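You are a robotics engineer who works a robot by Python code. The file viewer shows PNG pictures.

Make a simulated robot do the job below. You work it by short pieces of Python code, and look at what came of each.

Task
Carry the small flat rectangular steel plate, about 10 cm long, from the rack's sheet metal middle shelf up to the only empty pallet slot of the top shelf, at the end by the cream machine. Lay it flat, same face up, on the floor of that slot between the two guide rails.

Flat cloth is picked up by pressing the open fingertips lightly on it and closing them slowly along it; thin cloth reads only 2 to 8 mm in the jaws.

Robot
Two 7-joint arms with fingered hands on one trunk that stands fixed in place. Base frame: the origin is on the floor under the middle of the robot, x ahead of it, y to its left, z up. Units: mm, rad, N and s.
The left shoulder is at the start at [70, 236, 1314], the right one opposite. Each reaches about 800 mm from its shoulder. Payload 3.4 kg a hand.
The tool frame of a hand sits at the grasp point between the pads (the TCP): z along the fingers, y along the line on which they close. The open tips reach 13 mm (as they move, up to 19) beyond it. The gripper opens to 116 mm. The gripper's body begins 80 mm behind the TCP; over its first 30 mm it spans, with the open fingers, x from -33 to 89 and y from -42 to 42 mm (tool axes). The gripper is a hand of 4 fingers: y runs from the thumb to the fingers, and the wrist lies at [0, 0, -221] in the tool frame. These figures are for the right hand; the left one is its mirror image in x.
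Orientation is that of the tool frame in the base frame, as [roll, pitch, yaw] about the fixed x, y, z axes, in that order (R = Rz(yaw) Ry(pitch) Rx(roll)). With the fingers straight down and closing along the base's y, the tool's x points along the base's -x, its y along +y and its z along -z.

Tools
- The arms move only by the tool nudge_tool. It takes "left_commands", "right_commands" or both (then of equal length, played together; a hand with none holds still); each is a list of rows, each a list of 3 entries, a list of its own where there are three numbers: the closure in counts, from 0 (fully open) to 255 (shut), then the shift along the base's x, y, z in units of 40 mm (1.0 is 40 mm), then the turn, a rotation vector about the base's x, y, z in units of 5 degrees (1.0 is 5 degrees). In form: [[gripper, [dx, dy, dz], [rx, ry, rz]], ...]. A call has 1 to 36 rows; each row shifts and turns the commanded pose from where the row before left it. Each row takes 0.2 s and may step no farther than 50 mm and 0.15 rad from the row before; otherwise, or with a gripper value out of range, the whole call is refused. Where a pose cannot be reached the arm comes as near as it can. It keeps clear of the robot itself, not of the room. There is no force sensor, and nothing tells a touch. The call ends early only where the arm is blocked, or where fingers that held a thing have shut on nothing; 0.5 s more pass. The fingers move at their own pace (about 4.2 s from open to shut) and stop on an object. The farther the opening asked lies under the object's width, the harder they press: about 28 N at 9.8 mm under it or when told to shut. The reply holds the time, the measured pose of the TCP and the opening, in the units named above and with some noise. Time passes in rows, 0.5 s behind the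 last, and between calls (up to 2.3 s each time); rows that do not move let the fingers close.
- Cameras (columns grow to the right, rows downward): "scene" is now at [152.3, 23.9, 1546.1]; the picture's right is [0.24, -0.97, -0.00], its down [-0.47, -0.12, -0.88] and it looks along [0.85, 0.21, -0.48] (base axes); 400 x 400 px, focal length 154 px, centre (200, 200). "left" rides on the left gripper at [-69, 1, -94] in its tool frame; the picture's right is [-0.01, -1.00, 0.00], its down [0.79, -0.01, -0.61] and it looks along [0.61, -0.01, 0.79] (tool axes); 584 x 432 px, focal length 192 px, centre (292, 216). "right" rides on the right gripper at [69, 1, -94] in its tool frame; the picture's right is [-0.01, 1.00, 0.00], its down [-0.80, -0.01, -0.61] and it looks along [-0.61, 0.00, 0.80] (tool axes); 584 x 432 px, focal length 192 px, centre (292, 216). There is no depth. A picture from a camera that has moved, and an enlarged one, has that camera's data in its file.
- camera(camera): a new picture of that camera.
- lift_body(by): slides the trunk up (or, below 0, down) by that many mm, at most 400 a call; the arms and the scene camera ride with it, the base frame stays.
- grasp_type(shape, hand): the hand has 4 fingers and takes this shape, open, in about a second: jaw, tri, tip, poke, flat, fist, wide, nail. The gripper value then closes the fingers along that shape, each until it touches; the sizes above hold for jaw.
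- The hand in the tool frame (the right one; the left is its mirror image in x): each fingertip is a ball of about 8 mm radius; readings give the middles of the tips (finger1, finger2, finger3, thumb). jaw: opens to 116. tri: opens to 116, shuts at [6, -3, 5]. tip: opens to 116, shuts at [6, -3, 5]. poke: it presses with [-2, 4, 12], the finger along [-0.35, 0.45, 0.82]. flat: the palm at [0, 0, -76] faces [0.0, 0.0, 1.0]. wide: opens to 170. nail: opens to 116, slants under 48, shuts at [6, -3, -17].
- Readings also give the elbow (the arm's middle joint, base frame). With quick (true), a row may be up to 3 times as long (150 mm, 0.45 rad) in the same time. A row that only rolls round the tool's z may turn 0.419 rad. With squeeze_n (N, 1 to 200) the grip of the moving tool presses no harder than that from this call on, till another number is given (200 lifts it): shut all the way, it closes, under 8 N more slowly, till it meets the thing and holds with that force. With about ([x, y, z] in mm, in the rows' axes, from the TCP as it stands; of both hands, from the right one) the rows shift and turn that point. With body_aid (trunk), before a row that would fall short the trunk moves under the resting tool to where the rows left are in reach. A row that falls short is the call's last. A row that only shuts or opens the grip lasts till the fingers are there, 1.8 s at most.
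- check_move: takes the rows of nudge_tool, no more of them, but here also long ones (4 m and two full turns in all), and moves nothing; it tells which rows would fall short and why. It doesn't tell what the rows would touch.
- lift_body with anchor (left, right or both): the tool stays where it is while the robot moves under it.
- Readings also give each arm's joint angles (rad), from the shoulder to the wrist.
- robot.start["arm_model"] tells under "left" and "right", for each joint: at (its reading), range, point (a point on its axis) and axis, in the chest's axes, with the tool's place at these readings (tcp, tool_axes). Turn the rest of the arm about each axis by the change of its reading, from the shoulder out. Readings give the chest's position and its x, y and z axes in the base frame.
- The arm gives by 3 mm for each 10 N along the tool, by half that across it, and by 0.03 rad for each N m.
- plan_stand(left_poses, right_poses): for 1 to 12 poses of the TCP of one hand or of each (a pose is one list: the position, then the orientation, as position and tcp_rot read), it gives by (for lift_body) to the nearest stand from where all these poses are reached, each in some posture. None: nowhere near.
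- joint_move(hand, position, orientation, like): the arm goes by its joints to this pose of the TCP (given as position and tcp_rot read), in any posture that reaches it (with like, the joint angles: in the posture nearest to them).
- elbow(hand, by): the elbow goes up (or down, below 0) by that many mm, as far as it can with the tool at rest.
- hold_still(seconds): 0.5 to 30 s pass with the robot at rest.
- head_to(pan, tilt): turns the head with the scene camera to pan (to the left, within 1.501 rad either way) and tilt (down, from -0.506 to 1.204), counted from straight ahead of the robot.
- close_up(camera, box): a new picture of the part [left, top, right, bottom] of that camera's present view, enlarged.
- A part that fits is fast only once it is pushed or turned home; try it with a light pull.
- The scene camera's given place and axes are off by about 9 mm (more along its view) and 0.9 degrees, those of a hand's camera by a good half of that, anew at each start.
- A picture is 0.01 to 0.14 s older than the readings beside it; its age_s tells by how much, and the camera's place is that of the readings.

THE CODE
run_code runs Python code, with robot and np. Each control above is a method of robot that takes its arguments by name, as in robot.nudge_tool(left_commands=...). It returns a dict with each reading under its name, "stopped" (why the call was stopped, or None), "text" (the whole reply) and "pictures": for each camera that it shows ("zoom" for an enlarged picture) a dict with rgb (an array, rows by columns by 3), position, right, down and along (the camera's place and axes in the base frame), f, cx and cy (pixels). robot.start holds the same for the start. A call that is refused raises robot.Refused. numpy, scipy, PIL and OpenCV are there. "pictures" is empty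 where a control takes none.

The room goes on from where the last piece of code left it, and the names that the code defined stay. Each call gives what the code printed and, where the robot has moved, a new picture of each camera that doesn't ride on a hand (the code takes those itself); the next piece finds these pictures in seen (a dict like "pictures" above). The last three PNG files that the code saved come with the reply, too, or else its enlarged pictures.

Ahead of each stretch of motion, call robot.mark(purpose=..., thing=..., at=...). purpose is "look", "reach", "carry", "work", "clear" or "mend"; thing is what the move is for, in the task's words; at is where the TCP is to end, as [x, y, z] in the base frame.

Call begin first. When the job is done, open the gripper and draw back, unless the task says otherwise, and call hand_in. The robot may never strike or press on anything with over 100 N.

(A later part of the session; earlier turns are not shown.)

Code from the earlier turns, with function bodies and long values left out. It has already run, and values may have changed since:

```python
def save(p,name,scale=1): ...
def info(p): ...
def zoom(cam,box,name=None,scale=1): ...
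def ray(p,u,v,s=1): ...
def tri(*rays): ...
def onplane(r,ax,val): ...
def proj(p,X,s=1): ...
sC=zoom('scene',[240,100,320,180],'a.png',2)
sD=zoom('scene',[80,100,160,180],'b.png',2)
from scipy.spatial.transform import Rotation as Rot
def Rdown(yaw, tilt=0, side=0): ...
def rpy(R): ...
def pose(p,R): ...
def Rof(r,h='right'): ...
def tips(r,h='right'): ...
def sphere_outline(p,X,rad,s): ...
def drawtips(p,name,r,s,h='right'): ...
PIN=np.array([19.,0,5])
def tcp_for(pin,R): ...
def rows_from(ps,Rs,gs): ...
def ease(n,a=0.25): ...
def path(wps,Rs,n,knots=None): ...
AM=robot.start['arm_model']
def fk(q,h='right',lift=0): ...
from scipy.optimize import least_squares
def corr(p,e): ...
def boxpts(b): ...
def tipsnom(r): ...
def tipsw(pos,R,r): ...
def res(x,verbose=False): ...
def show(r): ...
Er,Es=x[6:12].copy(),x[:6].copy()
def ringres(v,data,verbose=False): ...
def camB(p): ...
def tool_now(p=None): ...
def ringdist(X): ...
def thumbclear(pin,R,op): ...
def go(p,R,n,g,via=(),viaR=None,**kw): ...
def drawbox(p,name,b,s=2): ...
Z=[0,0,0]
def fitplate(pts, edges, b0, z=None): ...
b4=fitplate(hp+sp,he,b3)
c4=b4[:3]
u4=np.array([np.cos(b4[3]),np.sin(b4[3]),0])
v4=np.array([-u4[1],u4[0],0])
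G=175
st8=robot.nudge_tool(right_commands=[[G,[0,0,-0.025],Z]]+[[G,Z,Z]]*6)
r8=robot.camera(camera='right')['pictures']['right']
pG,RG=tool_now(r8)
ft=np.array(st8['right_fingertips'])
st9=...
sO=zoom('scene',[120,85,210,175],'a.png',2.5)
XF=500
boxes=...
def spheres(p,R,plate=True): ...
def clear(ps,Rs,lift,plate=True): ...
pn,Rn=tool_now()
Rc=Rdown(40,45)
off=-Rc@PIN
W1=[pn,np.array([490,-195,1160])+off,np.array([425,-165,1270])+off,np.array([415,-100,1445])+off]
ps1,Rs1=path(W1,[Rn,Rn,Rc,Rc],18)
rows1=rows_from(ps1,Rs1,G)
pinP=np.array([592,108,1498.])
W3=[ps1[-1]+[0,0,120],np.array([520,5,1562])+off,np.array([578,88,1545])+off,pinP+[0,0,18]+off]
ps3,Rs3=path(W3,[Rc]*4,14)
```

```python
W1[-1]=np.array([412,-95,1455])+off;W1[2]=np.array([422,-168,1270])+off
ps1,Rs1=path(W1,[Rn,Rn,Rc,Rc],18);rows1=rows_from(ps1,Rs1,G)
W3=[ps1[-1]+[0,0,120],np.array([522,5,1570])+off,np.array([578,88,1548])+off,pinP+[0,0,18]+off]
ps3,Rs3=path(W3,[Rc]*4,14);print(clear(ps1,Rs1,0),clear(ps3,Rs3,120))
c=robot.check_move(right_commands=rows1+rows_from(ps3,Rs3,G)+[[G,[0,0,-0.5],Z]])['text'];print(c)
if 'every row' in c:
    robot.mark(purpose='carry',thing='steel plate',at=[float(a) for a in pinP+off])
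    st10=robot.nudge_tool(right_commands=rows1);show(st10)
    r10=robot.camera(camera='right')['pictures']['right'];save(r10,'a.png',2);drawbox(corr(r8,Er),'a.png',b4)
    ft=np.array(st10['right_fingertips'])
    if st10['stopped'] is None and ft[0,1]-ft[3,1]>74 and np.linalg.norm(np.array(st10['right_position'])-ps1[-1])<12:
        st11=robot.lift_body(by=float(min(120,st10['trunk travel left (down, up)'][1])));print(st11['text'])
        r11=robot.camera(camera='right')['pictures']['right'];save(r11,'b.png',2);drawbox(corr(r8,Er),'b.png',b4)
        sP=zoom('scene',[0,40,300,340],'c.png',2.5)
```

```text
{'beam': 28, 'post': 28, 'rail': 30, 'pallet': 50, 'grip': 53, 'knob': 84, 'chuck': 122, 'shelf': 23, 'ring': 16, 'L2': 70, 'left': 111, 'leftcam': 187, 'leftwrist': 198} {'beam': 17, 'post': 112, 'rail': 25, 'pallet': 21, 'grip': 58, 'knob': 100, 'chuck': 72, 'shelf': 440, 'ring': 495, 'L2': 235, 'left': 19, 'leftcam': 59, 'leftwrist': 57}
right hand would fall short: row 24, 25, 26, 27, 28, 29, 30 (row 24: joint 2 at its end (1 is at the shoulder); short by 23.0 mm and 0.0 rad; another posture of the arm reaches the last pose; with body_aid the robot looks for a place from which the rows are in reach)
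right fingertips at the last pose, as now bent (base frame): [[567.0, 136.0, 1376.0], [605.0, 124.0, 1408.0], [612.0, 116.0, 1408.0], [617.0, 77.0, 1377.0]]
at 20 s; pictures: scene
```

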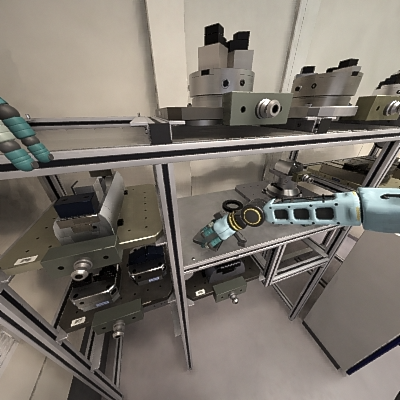

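```python
rng=np.array(AM['right']['range'])
_m=AM['right'];_ax=np.array(_m['axis']);_ax/=np.linalg.norm(_ax,axis=1)[:,None];_pt=np.array(_m['point']);_at=np.array(_m['at'])
_K=[np.array([[0,-a[2],a[1]],[a[2],0,-a[0]],[-a[1],a[0],0]]) for a in _ax];_K2=[k@k for k in _K]
_C=np.array(robot.start['chest axes']).T;_c0=np.array(robot.start['chest position']);_ta=np.array(_m['tool_axes']).T;_tc=np.array(_m['tcp']);I3=np.eye(3)
def fk(q,lift=0):
    R=I3;t=np.zeros(3);pts=[]
    for i in range(7):
        c=_pt[i];pts.append(R@c+t);a=q[i]-_at[i];Ri=I3+np.sin(a)*_K[i]+(1-np.cos(a))*_K2[i]
        t=R@(c-Ri@c)+t;R=R@Ri
    c0=_c0+[0,0,lift];return _C@(R@_tc+t)+c0,_C@R@_ta,np.array(pts)@_C.T+c0
def rerr(A,B):
    M=A@B.T;return Rot.from_matrix(M).as_rotvec()
def ik(p,R,q0,lift=0,w=0.3):
    q0=np.clip(q0,rng[:,0]+1e-3,rng[:,1]-1e-3)
    def f(q):
        a,b,_=fk(q,lift);return np.r_[a-p,300*rerr(b,R),w*(q-q0)]
    s=least_squares(f,q0,bounds=(rng[:,0],rng[:,1]),max_nfev=80);return s.x,np.linalg.norm(s.fun[:6])
rs=np.random.RandomState(0)
np.set_printoptions(precision=2,suppress=True,linewidth=160)
for name,p,lift in [('place',pinP+off,120),('front',np.array([412,-95,1455])+off,0)]:
    sols=[]
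    for i in range(60):
        q,e=ik(p,Rc,rs.uniform(rng[:,0],rng[:,1]),lift)
        if e<1: sols.append(q)
    print(name)
    for q in sorted(sols,key=lambda q:(np.sign(q[5]),q[2])): print(q,fk(q,lift)[2][3].round())
```

```text
place
[ 2.2   0.02 -1.75  0.98  1.96 -1.04 -1.26] [ 295. -214. 1589.]
[ 2.18  0.03 -1.71  0.98  1.92 -1.05 -1.26] [ 297. -215. 1586.]
[ 2.06  0.03 -1.51  0.98  1.7  -1.15 -1.23] [ 310. -216. 1564.]
[ 1.95  0.01 -1.31  0.98  1.5  -1.25 -1.23] [ 320. -212. 1542.]
[ 1.86 -0.02 -1.13  0.98  1.32 -1.34 -1.24] [ 327. -204. 1522.]
[ 1.79 -0.06 -1.    0.98  1.19 -1.41 -1.26] [ 331. -196. 1508.]
[ 1.79 -0.06 -1.    0.98  1.18 -1.41 -1.26] [ 331. -196. 1508.]
[ 1.79 -0.06 -1.    0.98  1.18 -1.41 -1.26] [ 331. -196. 1507.]
[ 1.76 -0.08 -0.94  0.98  1.13 -1.43 -1.28] [ 332. -192. 1502.]
[ 1.73 -0.1  -0.87  0.98  1.05 -1.47 -1.29] [ 333. -186. 1494.]
[ 1.71 -0.13 -0.82  0.98  0.99 -1.5  -1.31] [ 333. -181. 1489.]
[ 1.7  -0.13 -0.8   0.98  0.98 -1.5  -1.31] [ 333. -180. 1487.]
[ 1.65 -0.18 -0.69  0.98  0.86 -1.55 -1.35] [ 332. -169. 1477.]
[ 1.65 -0.19 -0.68  0.98  0.85 -1.55 -1.35] [ 332. -168. 1476.]
[ 1.53 -0.4  -0.28  0.98  0.39 -1.68 -1.53] [ 319. -122. 1451.]
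[ 1.53 -0.4  -0.28  0.98  0.39 -1.68 -1.53] [ 319. -122. 1451.]
[ 1.53 -0.4  -0.28  0.98  0.39 -1.68 -1.53] [ 319. -122. 1451.]
[ 1.53 -0.4  -0.28  0.98  0.39 -1.68 -1.53] [ 319. -122. 1451.]
[ 2.29 -0.   -1.92  0.98 -0.99  0.96  1.83] [ 282. -209. 1605.]
[ 2.26  0.01 -1.87  0.98 -1.04  0.98  1.85] [ 286. -211. 1601.]
[ 2.23  0.02 -1.8   0.98 -1.12  1.01  1.87] [ 291. -213. 1595.]
[ 1.78 -0.06 -0.99  0.98 -1.97  1.42  1.88] [ 331. -195. 1506.]
[ 1.72 -0.11 -0.85  0.98 -2.12  1.48  1.84] [ 333. -184. 1491.]
[ 1.57 -0.31 -0.45  0.98 -2.56  1.64  1.69] [ 326. -142. 1459.]
[ 1.55 -0.34 -0.38  0.98 -2.63  1.66  1.66] [ 324. -134. 1455.]
front
[ 2.25  0.84 -1.26  1.85  1.92 -1.47 -1.05] [ 221. -422. 1448.]
[ 2.18  0.82 -1.17  1.85  1.88 -1.52 -1.03] [ 231. -419. 1440.]
[ 2.11  0.8  -1.09  1.85  1.84 -1.56 -1.02] [ 241. -415. 1432.]
[ 1.88  0.68 -0.79  1.85  1.68 -1.75 -0.98] [ 279. -391. 1401.]
[ 1.87  0.67 -0.78  1.85  1.67 -1.76 -0.98] [ 280. -390. 1400.]
[ 1.86  0.66 -0.76  1.85  1.66 -1.78 -0.98] [ 283. -387. 1397.]
[ 1.84  0.64 -0.74  1.85  1.64 -1.79 -0.98] [ 285. -385. 1395.]
[ 1.75  0.55 -0.6   1.85  1.55 -1.91 -0.98] [ 304. -364. 1379.]
[ 1.68  0.45 -0.5   1.85  1.46 -2.01 -0.99] [ 317. -343. 1366.]
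[ 1.68  0.45 -0.5   1.85  1.46 -2.01 -0.99] [ 317. -343. 1366.]
[ 1.68  0.45 -0.5   1.85  1.46 -2.01 -0.99] [ 317. -343. 1366.]
[ 1.68  0.45 -0.5   1.85  1.46 -2.01 -0.99] [ 317. -343. 1366.]
[ 1.68  0.45 -0.5   1.85  1.46 -2.01 -0.99] [ 317. -343. 1366.]
[ 1.68  0.45 -0.5   1.85  1.46 -2.01 -0.99] [ 317. -343. 1366.]
[ 1.68  0.45 -0.5   1.85  1.46 -2.01 -0.99] [ 317. -343. 1366.]
[ 0.11  2.57  0.64  1.85  2.76 -0.95 -1.57] [  67. -371. 1553.]
[-0.34  2.31  1.23  1.85  2.25 -1.18 -1.22] [ 147. -421. 1502.]
[-0.54  2.28  1.46  1.85  2.12 -1.28 -1.14] [ 174. -426. 1483.]
[-0.87  2.3   1.86  1.85  1.93 -1.46 -1.05] [ 219. -422. 1449.]
[ 2.63  0.86 -1.72  1.85 -1.    1.27  1.99] [ 170. -425. 1485.]
[ 2.53  0.87 -1.59  1.85 -1.07  1.32  2.02] [ 184. -426. 1475.]
[ 2.28  0.85 -1.3   1.85 -1.2   1.45  2.09] [ 217. -423. 1451.]
[ 2.06  0.78 -1.02  1.85 -1.34  1.6   2.13] [ 250. -411. 1425.]
[ 1.83  0.63 -0.73  1.85 -1.51  1.8   2.16] [ 288. -383. 1393.]
[ 1.71  0.49 -0.54  1.85 -1.65  1.97  2.16] [ 312. -352. 1371.]
[ 0.11  2.57  0.64  1.85 -0.38  0.95  1.57] [  67. -371. 1553.]
[ 0.11  2.57  0.64  1.85 -0.38  0.95  1.57] [  67. -371. 1553.]
[ 0.11  2.57  0.64  1.85 -0.38  0.95  1.57] [  67. -371. 1553.]
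[ 0.11  2.57  0.64  1.85 -0.38  0.95  1.57] [  67. -371. 1553.]
[ 0.11  2.57  0.64  1.85 -0.38  0.95  1.57] [  67. -371. 1553.]
[-0.17  2.37  1.01  1.85 -0.75  1.09  1.83] [ 119. -410. 1520.]
[-0.18  2.36  1.03  1.85 -0.76  1.1   1.84] [ 122. -411. 1518.]
[-0.37  2.3   1.25  1.85 -0.91  1.19  1.94] [ 150. -421. 1499.]
[-0.56  2.28  1.49  1.85 -1.04  1.29  2.01] [ 177. -426. 1480.]
at 20 s; pictures: none, as the robot has not moved
```

```python
qn=np.array(st9['right_joint angles']);pf,Rf,_=fk(qn);pn,Rn=tool_now();print(pf-pn,np.degrees(rerr(Rf,Rn)))
def track(q,ps,Rs,lift=0):
    out=[]
    for p,R in zip(ps,Rs):
        q,e=ik(p,R,q,lift,w=1.0);out.append(np.r_[q,e])
    return np.array(out)
UP=Rn.T@[0,0,1]
def swap(qA,qB,n=17):
    F=[fk(qA+(qB-qA)*t) for t in np.linspace(0,1,n)]
    ps=np.array([f[0] for f in F]);Rs=[f[1] for f in F]
    tilt=[np.degrees(np.arccos(np.clip((R@UP)[2],-1,1))) for R in Rs]
    return ps,Rs,np.array(tilt),np.array([f[2][3] for f in F])
for pa,yw in [([415,-225,1160],42),([415,-245,1160],42),([410,-260,1170],42),([410,-235,1160],50)]:
    RA=Rdown(yw,45);pA_=tcp_for(pa,RA);ps,Rs=path([pn,pA_],[Rn,RA],9);Q=track(qn,ps,Rs);qA=Q[-1,:7]
    print(pa,Q[-1],fk(qA)[2][3].round())
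    for pb in ([412,-215,1215],[412,-190,1260],[412,-160,1320]):
        RB=Rdown(42,45);pB_=tcp_for(pb,RB)
        for q1 in (1.2,1.7,2.2):
            like=qA.copy();like[0]=q1;like[1]=np.pi-qA[1]-0.2;like[2]=qA[2]-(q1-qA[0])+0.4
            qB,e=ik(pB_,RB,like);p_,R_,tl,el=swap(qA,qB)
            print('   ',pb,qB,round(e,1),'tilt',tl.max().round(1),'lo',p_.min(0).round(),'hi',p_.max(0).round(),min(clear(p_,R_,0).values()))
```

```text
[-4.95 -0.36  1.29] [-0.11 -0.2   0.09]
[415, -225, 1160] [-0.37  1.33  0.52  2.44  1.51 -1.05 -1.54  0.  ] [  74. -505. 1256.]
    [412, -215, 1215] [ 1.09  1.65 -0.79  2.43  1.75 -0.95 -1.48] 0.0 tilt 1.9 lo [ 418. -218. 1177.] hi [ 422. -181. 1232.] 64
    [412, -215, 1215] [ 1.58  1.63 -1.28  2.43  1.73 -0.99 -1.47] 0.0 tilt 3.2 lo [ 418. -218. 1177.] hi [ 422. -176. 1232.] 64
    [412, -215, 1215] [ 2.09  1.63 -1.77  2.43  1.72 -1.02 -1.46] 0.0 tilt 4.9 lo [ 417. -218. 1177.] hi [ 422. -173. 1232.] 64
    [412, -190, 1260] [ 1.19  1.45 -0.69  2.38  1.73 -1.18 -1.32] 0.0 tilt 1.4 lo [ 419. -218. 1177.] hi [ 425. -179. 1277.] 64
    [412, -190, 1260] [ 1.67  1.49 -1.18  2.38  1.76 -1.12 -1.33] 0.0 tilt 1.5 lo [ 419. -218. 1177.] hi [ 424. -169. 1277.] 64
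    [412, -190, 1260] [ 2.16  1.49 -1.68  2.38  1.79 -1.09 -1.34] 0.0 tilt 1.6 lo [ 419. -218. 1177.] hi [ 423. -160. 1277.] 64
    [412, -160, 1320] [ 1.45  1.18 -0.73  2.27  1.72 -1.42 -1.17] 0.0 tilt 5.8 lo [ 419. -218. 1177.] hi [ 435. -153. 1337.] 58
    [412, -160, 1320] [ 1.81  1.28 -1.12  2.27  1.81 -1.28 -1.19] 0.0 tilt 5.7 lo [ 419. -218. 1177.] hi [ 432. -150. 1337.] 54
    [412, -160, 1320] [ 2.25  1.3  -1.59  2.27  1.88 -1.18 -1.23] 0.0 tilt 6.2 lo [ 419. -218. 1177.] hi [ 429. -136. 1337.] 43
[415, -245, 1160] [-0.44  1.27  0.62  2.41  1.55 -1.09 -1.63  0.  ] [  62. -502. 1243.]
    [412, -215, 1215] [ 1.07  1.65 -0.78  2.43  1.75 -0.95 -1.48] 0.0 tilt 1.9 lo [ 418. -238. 1177.] hi [ 423. -181. 1232.] 64
    [412, -215, 1215] [ 1.57  1.63 -1.26  2.43  1.73 -0.99 -1.47] 0.0 tilt 3.3 lo [ 417. -238. 1177.] hi [ 423. -174. 1232.] 64
    [412, -215, 1215] [ 2.07  1.63 -1.76  2.43  1.72 -1.01 -1.46] 0.0 tilt 5.4 lo [ 417. -238. 1177.] hi [ 423. -169. 1232.] 64
    [412, -190, 1260] [ 1.18  1.45 -0.68  2.38  1.73 -1.18 -1.32] 0.0 tilt 2.0 lo [ 419. -238. 1177.] hi [ 425. -178. 1277.] 64
    [412, -190, 1260] [ 1.65  1.48 -1.17  2.38  1.76 -1.12 -1.33] 0.0 tilt 2.2 lo [ 419. -238. 1177.] hi [ 425. -166. 1277.] 64
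    [412, -190, 1260] [ 2.14  1.49 -1.67  2.38  1.79 -1.09 -1.34] 0.0 tilt 2.4 lo [ 418. -238. 1177.] hi [ 424. -155. 1277.] 60
    [412, -160, 1320] [ 1.44  1.18 -0.73  2.27  1.72 -1.42 -1.17] 0.0 tilt 6.4 lo [ 419. -238. 1177.] hi [ 434. -153. 1337.] 58
    [412, -160, 1320] [ 1.8   1.27 -1.12  2.27  1.8  -1.29 -1.19] 0.0 tilt 6.3 lo [ 419. -238. 1177.] hi [ 432. -148. 1337.] 53
    [412, -160, 1320] [ 2.24  1.3  -1.58  2.27  1.88 -1.18 -1.23] 0.0 tilt 6.7 lo [ 419. -238. 1177.] hi [ 429. -133. 1337.] 40
[410, -260, 1170] [-0.47  1.22  0.71  2.4   1.6  -1.16 -1.69  0.  ] [  54. -499. 1234.]
    [412, -215, 1215] [ 1.04  1.65 -0.75  2.43  1.76 -0.95 -1.48] 0.0 tilt 1.9 lo [ 416. -253. 1187.] hi [ 420. -180. 1232.] 75
    [412, -215, 1215] [ 1.54  1.63 -1.23  2.43  1.73 -0.99 -1.47] 0.0 tilt 3.5 lo [ 415. -253. 1187.] hi [ 420. -173. 1232.] 75
    [412, -215, 1215] [ 2.04  1.63 -1.73  2.43  1.72 -1.01 -1.46] 0.0 tilt 5.7 lo [ 414. -253. 1187.] hi [ 420. -167. 1232.] 71
    [412, -190, 1260] [ 1.15  1.44 -0.65  2.38  1.72 -1.19 -1.32] 0.0 tilt 2.3 lo [ 417. -253. 1187.] hi [ 422. -177. 1277.] 75
    [412, -190, 1260] [ 1.62  1.48 -1.14  2.38  1.76 -1.13 -1.33] 0.0 tilt 2.6 lo [ 417. -253. 1187.] hi [ 422. -165. 1277.] 70
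    [412, -190, 1260] [ 2.11  1.49 -1.64  2.38  1.78 -1.09 -1.34] 0.0 tilt 2.9 lo [ 415. -253. 1187.] hi [ 421. -153. 1277.] 59
    [412, -160, 1320] [ 1.43  1.18 -0.71  2.27  1.71 -1.43 -1.17] 0.0 tilt 6.6 lo [ 417. -253. 1187.] hi [ 430. -153. 1337.] 60
    [412, -160, 1320] [ 1.77  1.27 -1.09  2.27  1.8  -1.3  -1.19] 0.0 tilt 6.5 lo [ 417. -253. 1187.] hi [ 428. -147. 1337.] 53
    [412, -160, 1320] [ 2.21  1.3  -1.55  2.27  1.88 -1.18 -1.22] 0.0 tilt 6.9 lo [ 417. -253. 1187.] hi [ 426. -131. 1337.] 41
[410, -235, 1160] [-0.49  1.33  0.65  2.37  1.69 -1.06 -1.8   0.  ] [  66. -506. 1259.]
    [412, -215, 1215] [ 1.08  1.65 -0.78  2.43  1.75 -0.95 -1.48] 0.0 tilt 1.8 lo [ 416. -227. 1177.] hi [ 419. -182. 1232.] 67
    [412, -215, 1215] [ 1.58  1.63 -1.27  2.43  1.73 -0.99 -1.47] 0.0 tilt 3.1 lo [ 415. -227. 1177.] hi [ 419. -177. 1232.] 67
    [412, -215, 1215] [ 2.08  1.63 -1.76  2.43  1.72 -1.01 -1.46] 0.0 tilt 4.8 lo [ 414. -227. 1177.] hi [ 419. -173. 1232.] 67
    [412, -190, 1260] [ 1.2   1.45 -0.7   2.38  1.73 -1.18 -1.32] 0.0 tilt 1.7 lo [ 416. -227. 1177.] hi [ 421. -179. 1277.] 67
    [412, -190, 1260] [ 1.67  1.49 -1.19  2.38  1.76 -1.12 -1.33] 0.0 tilt 1.9 lo [ 416. -227. 1177.] hi [ 419. -169. 1277.] 67
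    [412, -190, 1260] [ 2.16  1.49 -1.69  2.38  1.79 -1.09 -1.34] 0.0 tilt 2.2 lo [ 416. -227. 1177.] hi [ 419. -159. 1277.] 63
    [412, -160, 1320] [ 1.46  1.19 -0.75  2.27  1.73 -1.41 -1.17] 0.0 tilt 6.2 lo [ 416. -227. 1177.] hi [ 429. -153. 1337.] 60
    [412, -160, 1320] [ 1.83  1.28 -1.14  2.27  1.81 -1.28 -1.2 ] 0.0 tilt 6.3 lo [ 416. -227. 1177.] hi [ 427. -149. 1337.] 54
    [412, -160, 1320] [ 2.27  1.3  -1.61  2.27  1.89 -1.17 -1.23] 0.0 tilt 6.9 lo [ 416. -227. 1177.] hi [ 425. -134. 1337.] 42
at 20 s; pictures: none, as the robot has not moved
```

```python
def cand(via,n1=23,n3=11):
    W=[pn]+[np.array(v,float)+off for v in via]+[np.array([412,-95,1455])+off]
    ps,Rs=path(W,[Rn]+[Rc]*(len(W)-1),n1)
    p3,R3=path(W3,[Rc]*4,n3)
    return ps,Rs,rows_from(ps,Rs,G),rows_from(p3,R3,G)+[[G,[0,0,-0.5],Z]]
C_={}
for i,via in enumerate([[[470,-215,1135],[415,-210,1170],[415,-140,1290]],[[470,-225,1132],[415,-230,1155],[420,-150,1200],[418,-105,1300]],[[470,-210,1130],[415,-200,1140],[418,-130,1170],[418,-95,1260]],[[470,-215,1135],[412,-220,1180],[412,-180,1300]]]):
    ps,Rs,ra_,rb_=cand(via);C_[i]=(ps,Rs,ra_,rb_)
    print(i,clear(ps,Rs,0));print(robot.check_move(right_commands=ra_+rb_)['text'].split('\n')[0])
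    Q=track(qn,ps,Rs);print(Q[6::2])
```

```text
0 {'beam': 28, 'post': 27, 'rail': 30, 'pallet': 50, 'grip': 57, 'knob': 91, 'chuck': 122, 'shelf': 23, 'ring': 15, 'L2': 61, 'left': 111, 'leftcam': 187, 'leftwrist': 198}
right hand would fall short: row 28, 29, 30, 31, 32, 33 (row 28: joint 2 at its end (1 is at the shoulder); short by 32.0 mm and 0.0 rad; another posture of the arm reaches the last pose; with body_aid the robot looks for a place from which the rows are in reach)
[[-0.41  1.94  0.28  2.23  1.66 -0.46 -1.44  0.  ]
 [ 0.15  1.95 -0.17  2.45  1.68 -0.5  -1.41  0.01]
 [ 0.21  1.98 -0.07  2.47  1.82 -0.58 -1.39  0.  ]
 [ 0.09  2.1   0.24  2.43  1.99 -0.61 -1.32  0.  ]
 [ 0.03  2.2   0.47  2.34  2.17 -0.68 -1.31  0.  ]
 [ 0.01  2.27  0.62  2.21  2.31 -0.78 -1.34  0.  ]
 [-0.01  2.35  0.74  2.06  2.43 -0.89 -1.37  0.  ]
 [-0.03  2.41  0.81  1.93  2.5  -0.97 -1.39  0.  ]
 [-0.04  2.44  0.84  1.86  2.53 -1.02 -1.4   0.  ]]
1 {'beam': 27, 'post': 23, 'rail': 30, 'pallet': 50, 'grip': 58, 'knob': 98, 'chuck': 122, 'shelf': 23, 'ring': 14, 'L2': 38, 'left': 111, 'leftcam': 187, 'leftwrist': 198}
right hand would fall short: row 28, 29, 30, 31, 32, 34 (row 28: joint 2 at its end (1 is at the shoulder); short by 32.0 mm and 0.0 rad; another posture of the arm reaches the last pose; with body_aid the robot looks for a place from which the rows are in reach)
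[[-0.37  1.84  0.26  2.25  1.63 -0.54 -1.48  0.01]
 [-0.42  1.31  0.56  2.45  1.46 -1.04 -1.51  0.  ]
 [-0.41  1.65  0.57  2.48  1.51 -0.85 -1.24  0.  ]
 [-0.44  1.94  0.72  2.45  1.6  -0.76 -1.02  0.  ]
 [-0.39  2.08  0.88  2.36  1.82 -0.8  -1.02  0.  ]
 [-0.35  2.15  1.    2.23  2.01 -0.91 -1.09  0.  ]
 [-0.33  2.22  1.1   2.07  2.15 -1.02 -1.16  0.  ]
 [-0.31  2.28  1.15  1.94  2.24 -1.11 -1.21  0.  ]
 [-0.3   2.31  1.18  1.86  2.27 -1.16 -1.23  0.  ]]
2 {'beam': 27, 'post': 22, 'rail': 30, 'pallet': 50, 'grip': 58, 'knob': 101, 'chuck': 122, 'shelf': 23, 'ring': 15, 'L2': 31, 'left': 111, 'leftcam': 187, 'leftwrist': 198}
right hand would fall short: row 28, 29, 30, 31, 32, 33 (row 28: joint 2 at its end (1 is at the shoulder); short by 32.0 mm and 0.0 rad; another posture of the arm reaches the last pose; with body_aid the robot looks for a place from which the rows are in reach)
[[-0.37  1.95  0.23  2.28  1.59 -0.44 -1.37  0.  ]
 [ 0.03  1.99 -0.12  2.49  1.51 -0.43 -1.22  0.  ]
 [-0.28  2.17  0.33  2.5   1.34 -0.43 -0.78  0.01]
 [-0.27  2.27  0.53  2.46  1.6  -0.48 -0.82  0.  ]
 [-0.24  2.25  0.72  2.36  1.9  -0.65 -1.    0.  ]
 [-0.22  2.24  0.85  2.23  2.1  -0.8  -1.13  0.  ]
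 [-0.2   2.28  0.95  2.07  2.25 -0.95 -1.21  0.  ]
 [-0.19  2.32  1.01  1.94  2.33 -1.05 -1.27  0.  ]
 [-0.19  2.35  1.04  1.86  2.36 -1.1  -1.29  0.  ]]
3 {'beam': 28, 'post': 28, 'rail': 30, 'pallet': 50, 'grip': 49, 'knob': 83, 'chuck': 122, 'shelf': 23, 'ring': 15, 'L2': 86, 'left': 111, 'leftcam': 187, 'leftwrist': 198}
right hand would fall short: row 28, 29, 30, 31, 32, 33 (row 28: joint 2 at its end (1 is at the shoulder); short by 32.0 mm and 0.0 rad; another posture of the arm reaches the last pose; with body_aid the robot looks for a place from which the rows are in reach)
[[-0.4   1.95  0.27  2.24  1.66 -0.45 -1.44  0.  ]
 [ 0.18  1.97 -0.21  2.43  1.75 -0.48 -1.48  0.01]
 [ 0.38  2.   -0.23  2.45  1.94 -0.59 -1.54  0.  ]
 [ 0.31  2.03  0.05  2.4   2.09 -0.71 -1.5   0.  ]
 [ 0.21  2.13  0.3   2.31  2.26 -0.77 -1.49  0.  ]
 [ 0.14  2.24  0.49  2.18  2.41 -0.84 -1.49  0.  ]
 [ 0.09  2.35  0.63  2.04  2.53 -0.9  -1.48  0.  ]
 [ 0.05  2.44  0.71  1.92  2.59 -0.96 -1.48  0.  ]
 [ 0.03  2.49  0.75  1.86  2.62 -0.98 -1.48  0.  ]]
at 20 s; pictures: scene
```

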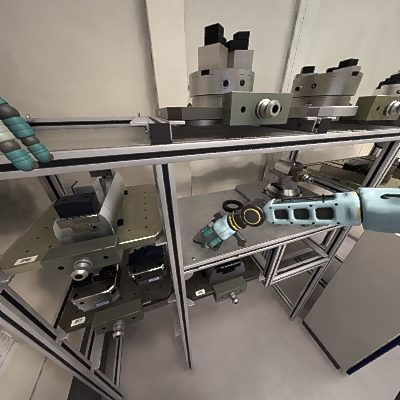

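```python
RA=Rdown(42,45);pA_=tcp_for([420,-228,1165],RA)
ps,Rs=path([pn,tcp_for([490,-214,1142],RA),pA_],[Rn,RA,RA],8);rows=rows_from(ps,Rs,G)
c=robot.check_move(right_commands=rows)['text'];print(c,clear(ps,Rs,0))
if 'every row' in c:
    robot.mark(purpose='carry',thing='steel plate',at=[float(a) for a in pinP+off])
    st10=robot.nudge_tool(right_commands=rows);show(st10)
    r10=robot.camera(camera='right')['pictures']['right'];save(r10,'a.png',2);drawbox(corr(r8,Er),'a.png',b4)
    qA=np.array(st10['right_joint angles'])
    for pb in ([412,-190,1260],[412,-175,1290],[412,-160,1320],[410,-140,1370]):
        RB=Rdown(41,45);pB_=tcp_for(pb,RB)
        for q1 in (1.3,1.7,2.1):
            like=qA.copy();like[0]=q1;like[1]=1.3;like[2]=qA[2]-(q1-qA[0])+0.4
            qB,e=ik(pB_,RB,like);p_,R_,tl,el=swap(qA,qB)
            print('   ',pb,qB,round(e,1),'tilt',tl.max().round(1),'lo',p_.min(0).round(),'hi',p_.max(0).round(),min(clear(p_,R_,0).values()))
```

```text
every row is in reach
right fingertips at the last pose, as now bent (base frame): [[394.0, -201.0, 1165.0], [433.0, -211.0, 1197.0], [439.0, -219.0, 1197.0], [446.0, -258.0, 1166.0]] {'beam': 95, 'post': 52, 'rail': 200, 'pallet': 177, 'grip': 155, 'knob': 157, 'chuck': 223, 'shelf': 23, 'ring': 16, 'L2': 86, 'left': 352, 'leftcam': 450, 'leftwrist': 472}
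{'stopped': None, 't': 22.0, 'right_position': [427.1, -224.1, 1182.3], 'right_tcp_rot': [3.136, 0.777, -2.406], 'right_opening': 47.1, 'right_shape': 'jaw', 'right_fingertips': [[19.1, 38.8, 4.4], [-18.9, 5.0, -2.7], [-18.6, -4.9, -3.0], [17.8, -38.1, 3.9]], 'right_joint angles': [0.414, 1.897, -0.393, 2.426, 1.843, -0.595, -1.634], 'right_elbow': [64.4, -498.6, 1395.5], "right joints allow a turn about the tool's z of": [5.411, -1.396], 'chest position': [4.0, -1.9, 1314.6]}
    [412, -190, 1260] [ 1.37  1.47 -0.88  2.39  1.73 -1.16 -1.3 ] 0.0 tilt 3.1 lo [ 419. -222. 1184.] hi [ 426. -184. 1277.] 71
    [412, -190, 1260] [ 1.76  1.49 -1.27  2.39  1.75 -1.12 -1.3 ] 0.0 tilt 5.0 lo [ 419. -225. 1184.] hi [ 427. -184. 1277.] 71
    [412, -190, 1260] [ 2.15  1.49 -1.67  2.39  1.77 -1.09 -1.31] 0.0 tilt 7.1 lo [ 419. -228. 1184.] hi [ 428. -184. 1277.] 71
    [412, -175, 1290] [ 1.49  1.35 -0.89  2.34  1.74 -1.27 -1.22] 0.0 tilt 4.8 lo [ 419. -222. 1184.] hi [ 430. -169. 1307.] 70
    [412, -175, 1290] [ 1.84  1.39 -1.26  2.34  1.78 -1.19 -1.23] 0.0 tilt 6.9 lo [ 419. -224. 1184.] hi [ 431. -169. 1307.] 70
    [412, -175, 1290] [ 2.23  1.4  -1.66  2.34  1.82 -1.13 -1.25] 0.0 tilt 9.3 lo [ 419. -226. 1184.] hi [ 432. -169. 1307.] 68
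    [412, -160, 1320] [ 1.62  1.24 -0.91  2.28  1.75 -1.35 -1.16] 0.0 tilt 6.6 lo [ 419. -222. 1184.] hi [ 435. -154. 1337.] 61
    [412, -160, 1320] [ 1.94  1.29 -1.26  2.28  1.82 -1.26 -1.18] 0.0 tilt 8.9 lo [ 419. -223. 1184.] hi [ 436. -154. 1337.] 60
    [412, -160, 1320] [ 2.3   1.3  -1.64  2.28  1.88 -1.17 -1.2 ] 0.0 tilt 11.6 lo [ 419. -224. 1184.] hi [ 437. -153. 1337.] 58
    [410, -140, 1370] [ 1.81  1.08 -0.96  2.15  1.79 -1.46 -1.09] 0.0 tilt 9.7 lo [ 417. -222. 1184.] hi [ 445. -134. 1387.] 40
    [410, -140, 1370] [ 2.08  1.14 -1.26  2.15  1.88 -1.34 -1.12] 0.0 tilt 12.0 lo [ 417. -224. 1184.] hi [ 446. -134. 1387.] 40
    [410, -140, 1370] [ 2.41  1.16 -1.62  2.15  1.97 -1.23 -1.17] 0.0 tilt 14.8 lo [ 417. -224. 1184.] hi [ 446. -133. 1387.] 40
at 22 s; pictures: scene, a.png
```

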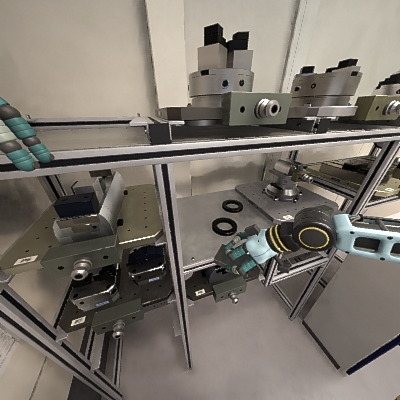

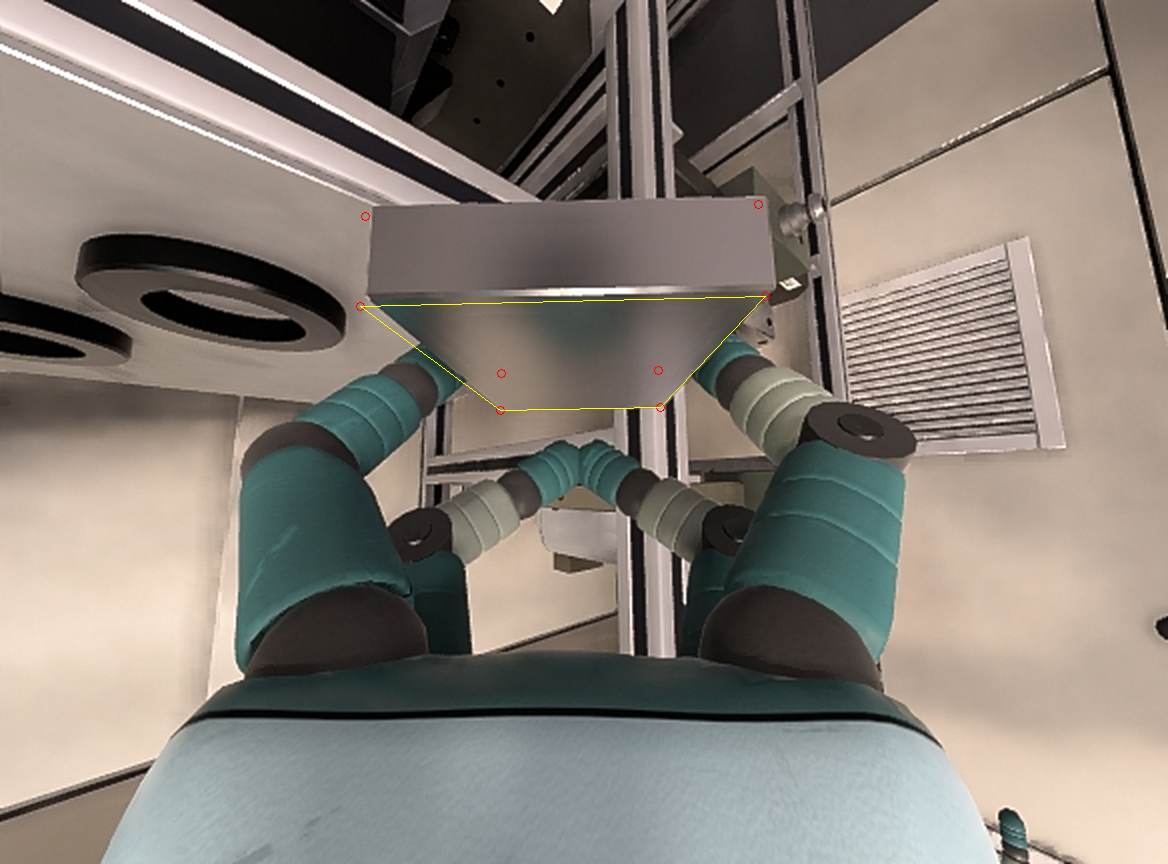

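```python
RB=Rdown(41,45);pB_=tcp_for([412,-170,1300],RB)
qB,e=ik(pB_,RB,np.array([1.65,1.33,-1.02,2.32,1.76,-1.27,-1.2]));p_,R_,tl,el=swap(qA,qB);print(qB,tl.max(),clear(p_,R_,0))
robot.mark(purpose='carry',thing='steel plate',at=[float(a) for a in pinP+off])
st11=robot.joint_move(hand='right',position=[float(a) for a in pB_],orientation=rpy(RB),like=[float(a) for a in qB]);show(st11)
r11=robot.camera(camera='right')['pictures']['right'];save(r11,'a.png',2);drawbox(corr(r8,Er),'a.png',b4)
pn,Rn=tool_now(r11)
ps2,Rs2=path([pn,np.array([412,-95,1455])+off],[Rn,Rc],8);rows2=rows_from(ps2,Rs2,G)
print(clear(ps2,Rs2,0))
print(robot.check_move(right_commands=rows2+rows_from(ps3,Rs3,G)+[[G,[0,0,-0.5],Z]])['text'])
```

```text
[ 1.65  1.33 -1.02  2.32  1.76 -1.27 -1.2 ] 6.0991087170465335 {'beam': 86, 'post': 67, 'rail': 114, 'pallet': 132, 'grip': 105, 'knob': 91, 'chuck': 201, 'shelf': 71, 'ring': 121, 'L2': 82, 'left': 225, 'leftcam': 329, 'leftwrist': 345}
{'stopped': None, 't': 24.2, 'right_position': [419.1, -162.7, 1317.6], 'right_tcp_rot': [3.139, 0.784, -2.431], 'right_opening': 47.1, 'right_shape': 'jaw', 'right_fingertips': [[19.1, 38.8, 4.4], [-18.9, 5.0, -2.7], [-18.6, -4.9, -3.0], [17.8, -38.1, 3.9]], 'right_joint angles': [1.597, 1.325, -0.949, 2.335, 1.758, -1.286, -1.185], 'right_elbow': [157.3, -497.9, 1330.0], 'chest position': [3.9, -2.0, 1314.7]}
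{'beam': 28, 'post': 28, 'rail': 30, 'pallet': 50, 'grip': 52, 'knob': 85, 'chuck': 122, 'shelf': 202, 'ring': 233, 'L2': 83, 'left': 111, 'leftcam': 187, 'leftwrist': 198}
every row is in reach
right fingertips at the last pose, as now bent (base frame): [[567.0, 137.0, 1375.0], [605.0, 124.0, 1408.0], [611.0, 117.0, 1408.0], [617.0, 78.0, 1377.0]]
at 24 s; pictures: scene, a.png
```

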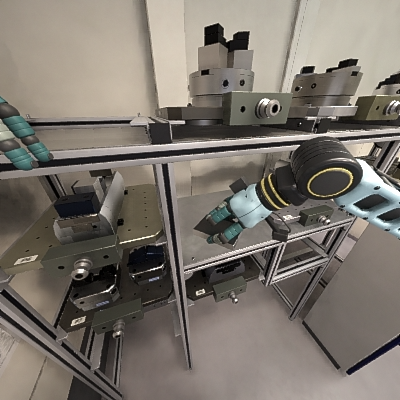

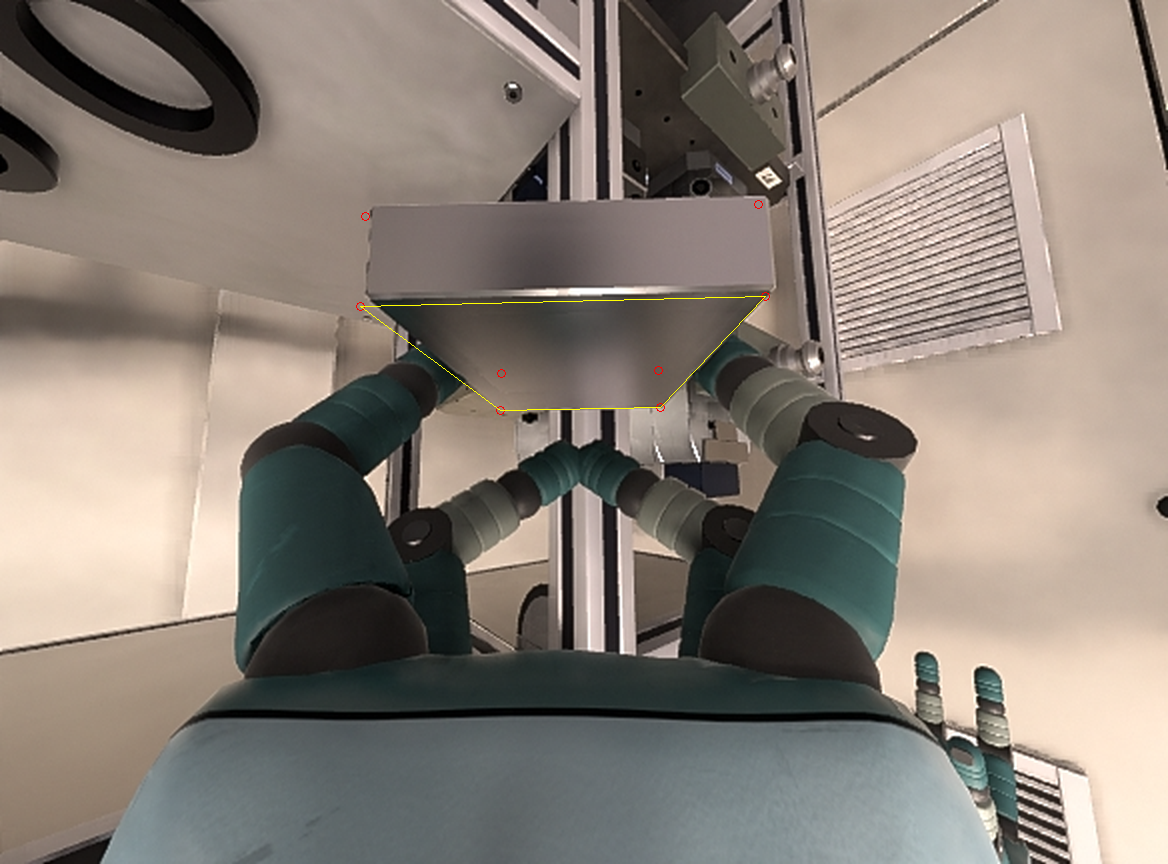

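```python
print(clear([pn+[0,0,h] for h in range(0,121,10)],[Rn]*13,60))
robot.mark(purpose='carry',thing='steel plate',at=[float(a) for a in pinP+off])
st12=robot.lift_body(by=float(min(118,st11['trunk travel left (down, up)'][1])));print(st12['text'])
r12=robot.camera(camera='right')['pictures']['right'];save(r12,'a.png',2);drawbox(corr(r8,Er),'a.png',b4)
sP=zoom('scene',[0,60,240,300],'b.png',2.5)
sQ=zoom('scene',[120,135,186,201],'c.png',2)
for X in ([500,-52,1525],[500,-92,1525],[500,-52.5,1485],[500,-17.2,1527.6],[502,-48.3,1488]): print(X,proj(corr(sQ,Es),X,2))
drawbox(corr(sP,Es),'b.png',np.r_[592,108,1488,np.radians(40),98.8,67,16.2],2.5)
```

```text
{'beam': 30, 'post': 66, 'rail': 71, 'pallet': 65, 'grip': 37, 'knob': 51, 'chuck': 134, 'shelf': 202, 'ring': 233, 'L2': 83, 'left': 197, 'leftcam': 293, 'leftwrist': 309}
t: 26.2
left_position: [394.5, 152.7, 1618.7]
left_tcp_rot: [-3.142, -0.002, -3.141]
left_opening: 115.9
left_shape: jaw
left_fingertips: [[-18.6, 65.4, 4.8], [19.4, 66.2, 5.2], [19.4, -65.4, 5.0], [-18.6, -64.8, 4.9]]
left_joint angles: [2.889, 0.239, -2.391, 1.072, -0.384, 2.009, -1.026]
left_elbow: [158.1, 283.5, 1690.7]
right_position: [420.0, -164.0, 1433.5]
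right_tcp_rot: [3.137, 0.785, -2.428]
right_opening: 47.1
right_shape: jaw
right_fingertips: [[19.1, 38.8, 4.4], [-18.9, 5.0, -2.7], [-18.6, -4.9, -3.0], [17.8, -38.1, 3.9]]
right_joint angles: [1.595, 1.326, -0.951, 2.339, 1.758, -1.281, -1.185]
right_elbow: [155.4, -498.7, 1450.7]
trunk travel left (down, up): [-938.0, 2.0]
chest position: [3.5, -0.9, 1431.2]
chest axes: [[1.0, 0.0, -0.0028], [0.0, 1.0, 0.0009], [0.0028, -0.0009, 1.0]]
head pan, tilt: [-0.33, 0.499]
b.png {'position': array([ 151.2,  -34.6, 1664.2]), 'right': array([-0.32, -0.95,  0.  ]), 'down': array([-0.46,  0.16, -0.88]), 'along': array([ 0.83, -0.28, -0.48]), 'f': 256.6, 'cx': 333.3, 'cy': 233.3, 'age_s': 0.041, 'rgb': (400, 400, 3)}
c.png {'position': array([ 151.2,  -34.6, 1664.2]), 'right': array([-0.32, -0.95,  0.  ]), 'down': array([-0.46,  0.16, -0.88]), 'along': array([ 0.83, -0.28, -0.48]), 'f': 933.1, 'cx': 484.8, 'cy': 393.9, 'age_s': 0.041, 'rgb': (400, 400, 3)}
[500, -52, 1525] [457.6 554.4]
[500, -92, 1525] [667.09 527.79]
[500, -52.5, 1485] [489.13 739.56]
[500, -17.2, 1527.6] [261.94 565.86]
[502, -48.3, 1488] [464.66 725.14]
at 26 s; pictures: scene, a.png, c.png, b.png
```

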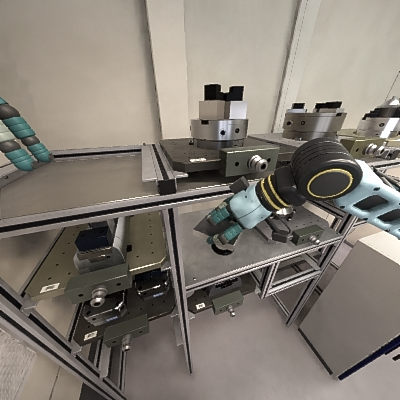

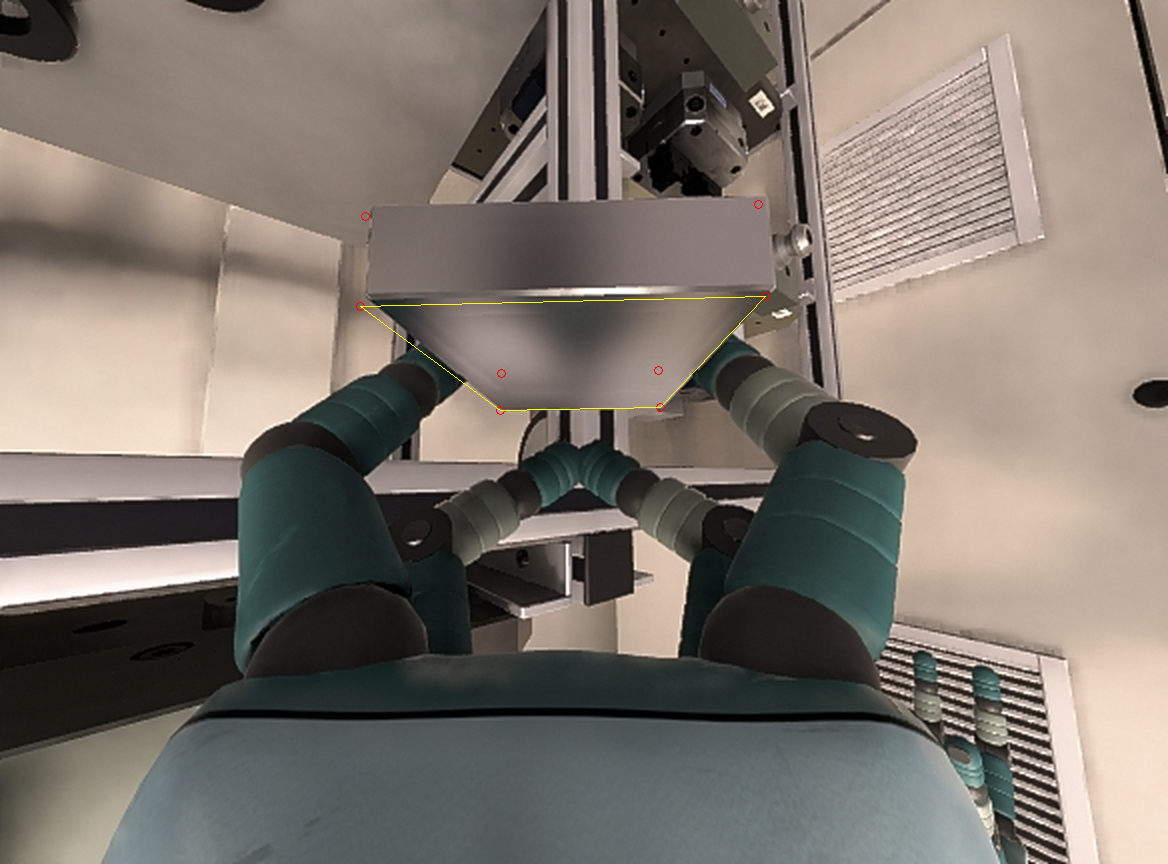

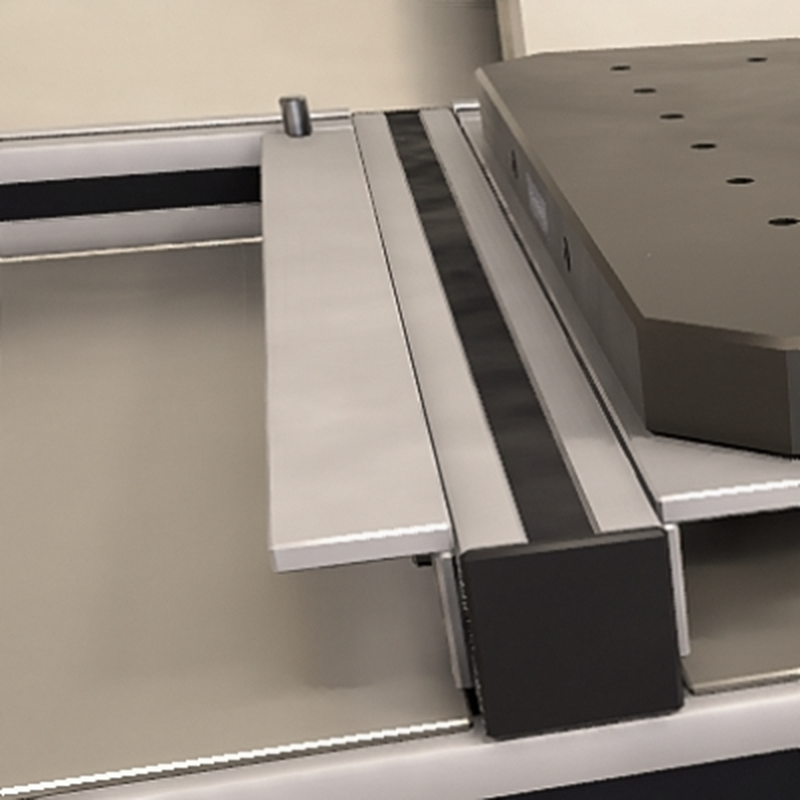

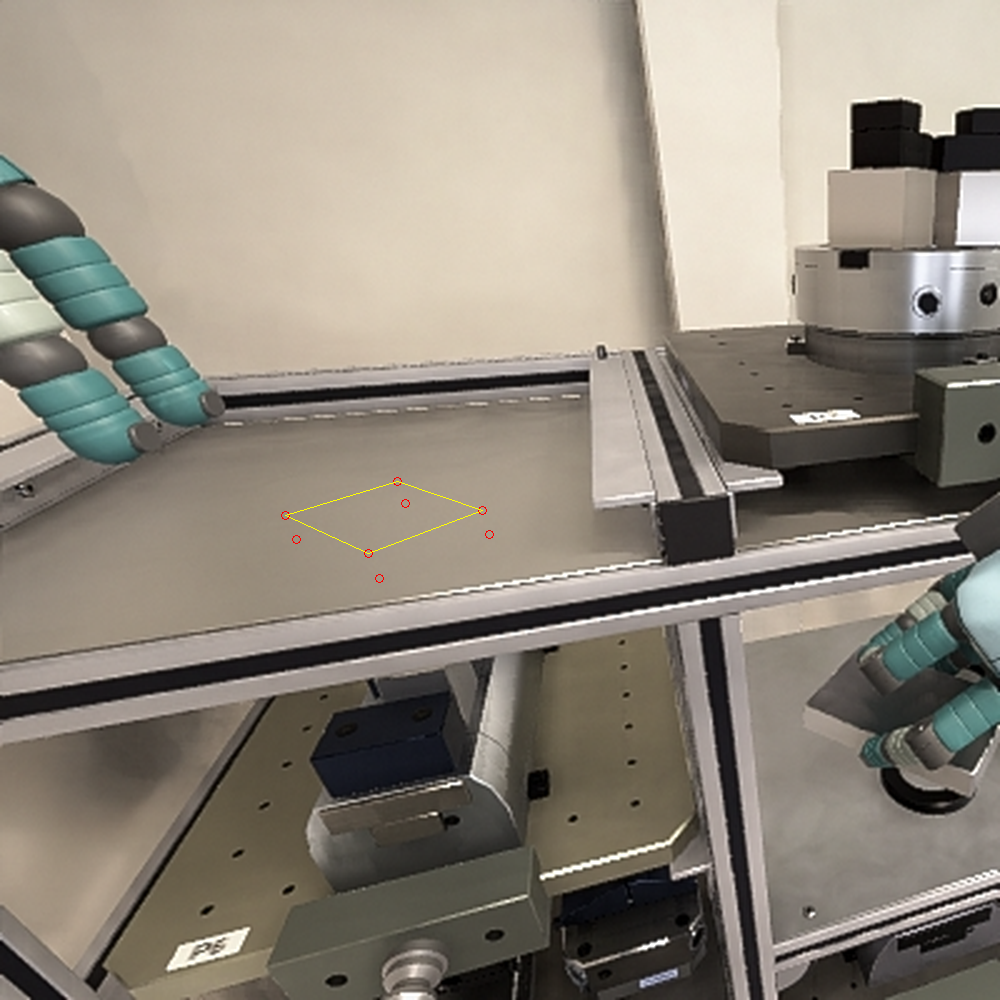

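```python
print('floor corner',tri(ray(corr(sQ,Es),468,719,2),ray(corr(sC,Es),395,437,2),ray(corr(sO,Es),337,655,2.5)))
pn,Rn=tool_now();pinP=np.array([595,108,1498.])
W=[pn]+[np.array(v,float)+off for v in ([408,-135,1515],[432,-80,1572],[522,5,1570],[580,88,1550])]+[pinP+[0,0,20]+off]
ps,Rs=path(W,[Rn]+[Rc]*5,21);rows=rows_from(ps,Rs,G);cl=clear(ps,Rs,118);print(cl)
c=robot.check_move(right_commands=rows+[[G,[0,0,-0.55],Z]])['text'];print(c)
if 'every row' in c and min(cl.values())>14:
    robot.mark(purpose='carry',thing='steel plate',at=[float(a) for a in pinP+off])
    st13=robot.nudge_tool(right_commands=rows);show(st13);print(ps[-1])
    r13=robot.camera(camera='right')['pictures']['right'];save(r13,'a.png',2);drawbox(corr(r8,Er),'a.png',b4)
    sR=zoom('scene',[55,105,175,225],'b.png',2.5)
```

```text
floor corner (array([ 505.18,  -49.2 , 1487.57]), [0.1, 0.2, 0.2])
{'beam': 19, 'post': 63, 'rail': 26, 'pallet': 21, 'grip': 29, 'knob': 43, 'chuck': 77, 'shelf': 319, 'ring': 334, 'L2': 160, 'left': 21, 'leftcam': 59, 'leftwrist': 56}
every row is in reach
right fingertips at the last pose, as now bent (base frame): [[571.0, 136.0, 1496.0], [609.0, 124.0, 1528.0], [616.0, 116.0, 1528.0], [621.0, 77.0, 1497.0]]
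{'stopped': None, 't': 31.8, 'right_position': [602.4, 110.8, 1534.6], 'right_tcp_rot': [-3.138, 0.783, -2.44], 'right_opening': 47.1, 'right_shape': 'jaw', 'right_fingertips': [[19.1, 38.8, 4.4], [-18.9, 5.0, -2.7], [-18.6, -4.9, -3.0], [17.8, -38.1, 3.9]], 'right_joint angles': [1.958, -0.024, -1.208, 0.911, 1.442, -1.328, -1.271], 'right_elbow': [322.4, -202.3, 1542.5], "right joints allow a turn about the tool's z of": [4.363, -1.571], 'chest position': [5.5, 2.0, 1431.9]}
[ 602.58  114.36 1534.97]
b.png {'position': array([ 153.3,  -32.1, 1664.1]), 'right': array([-0.32, -0.95,  0.  ]), 'down': array([-0.46,  0.15, -0.88]), 'along': array([ 0.83, -0.28, -0.48]), 'f': 513.2, 'cx': 483.3, 'cy': 316.7, 'age_s': 0.016, 'rgb': (400, 400, 3)}
at 32 s; pictures: scene, a.png, b.png
```

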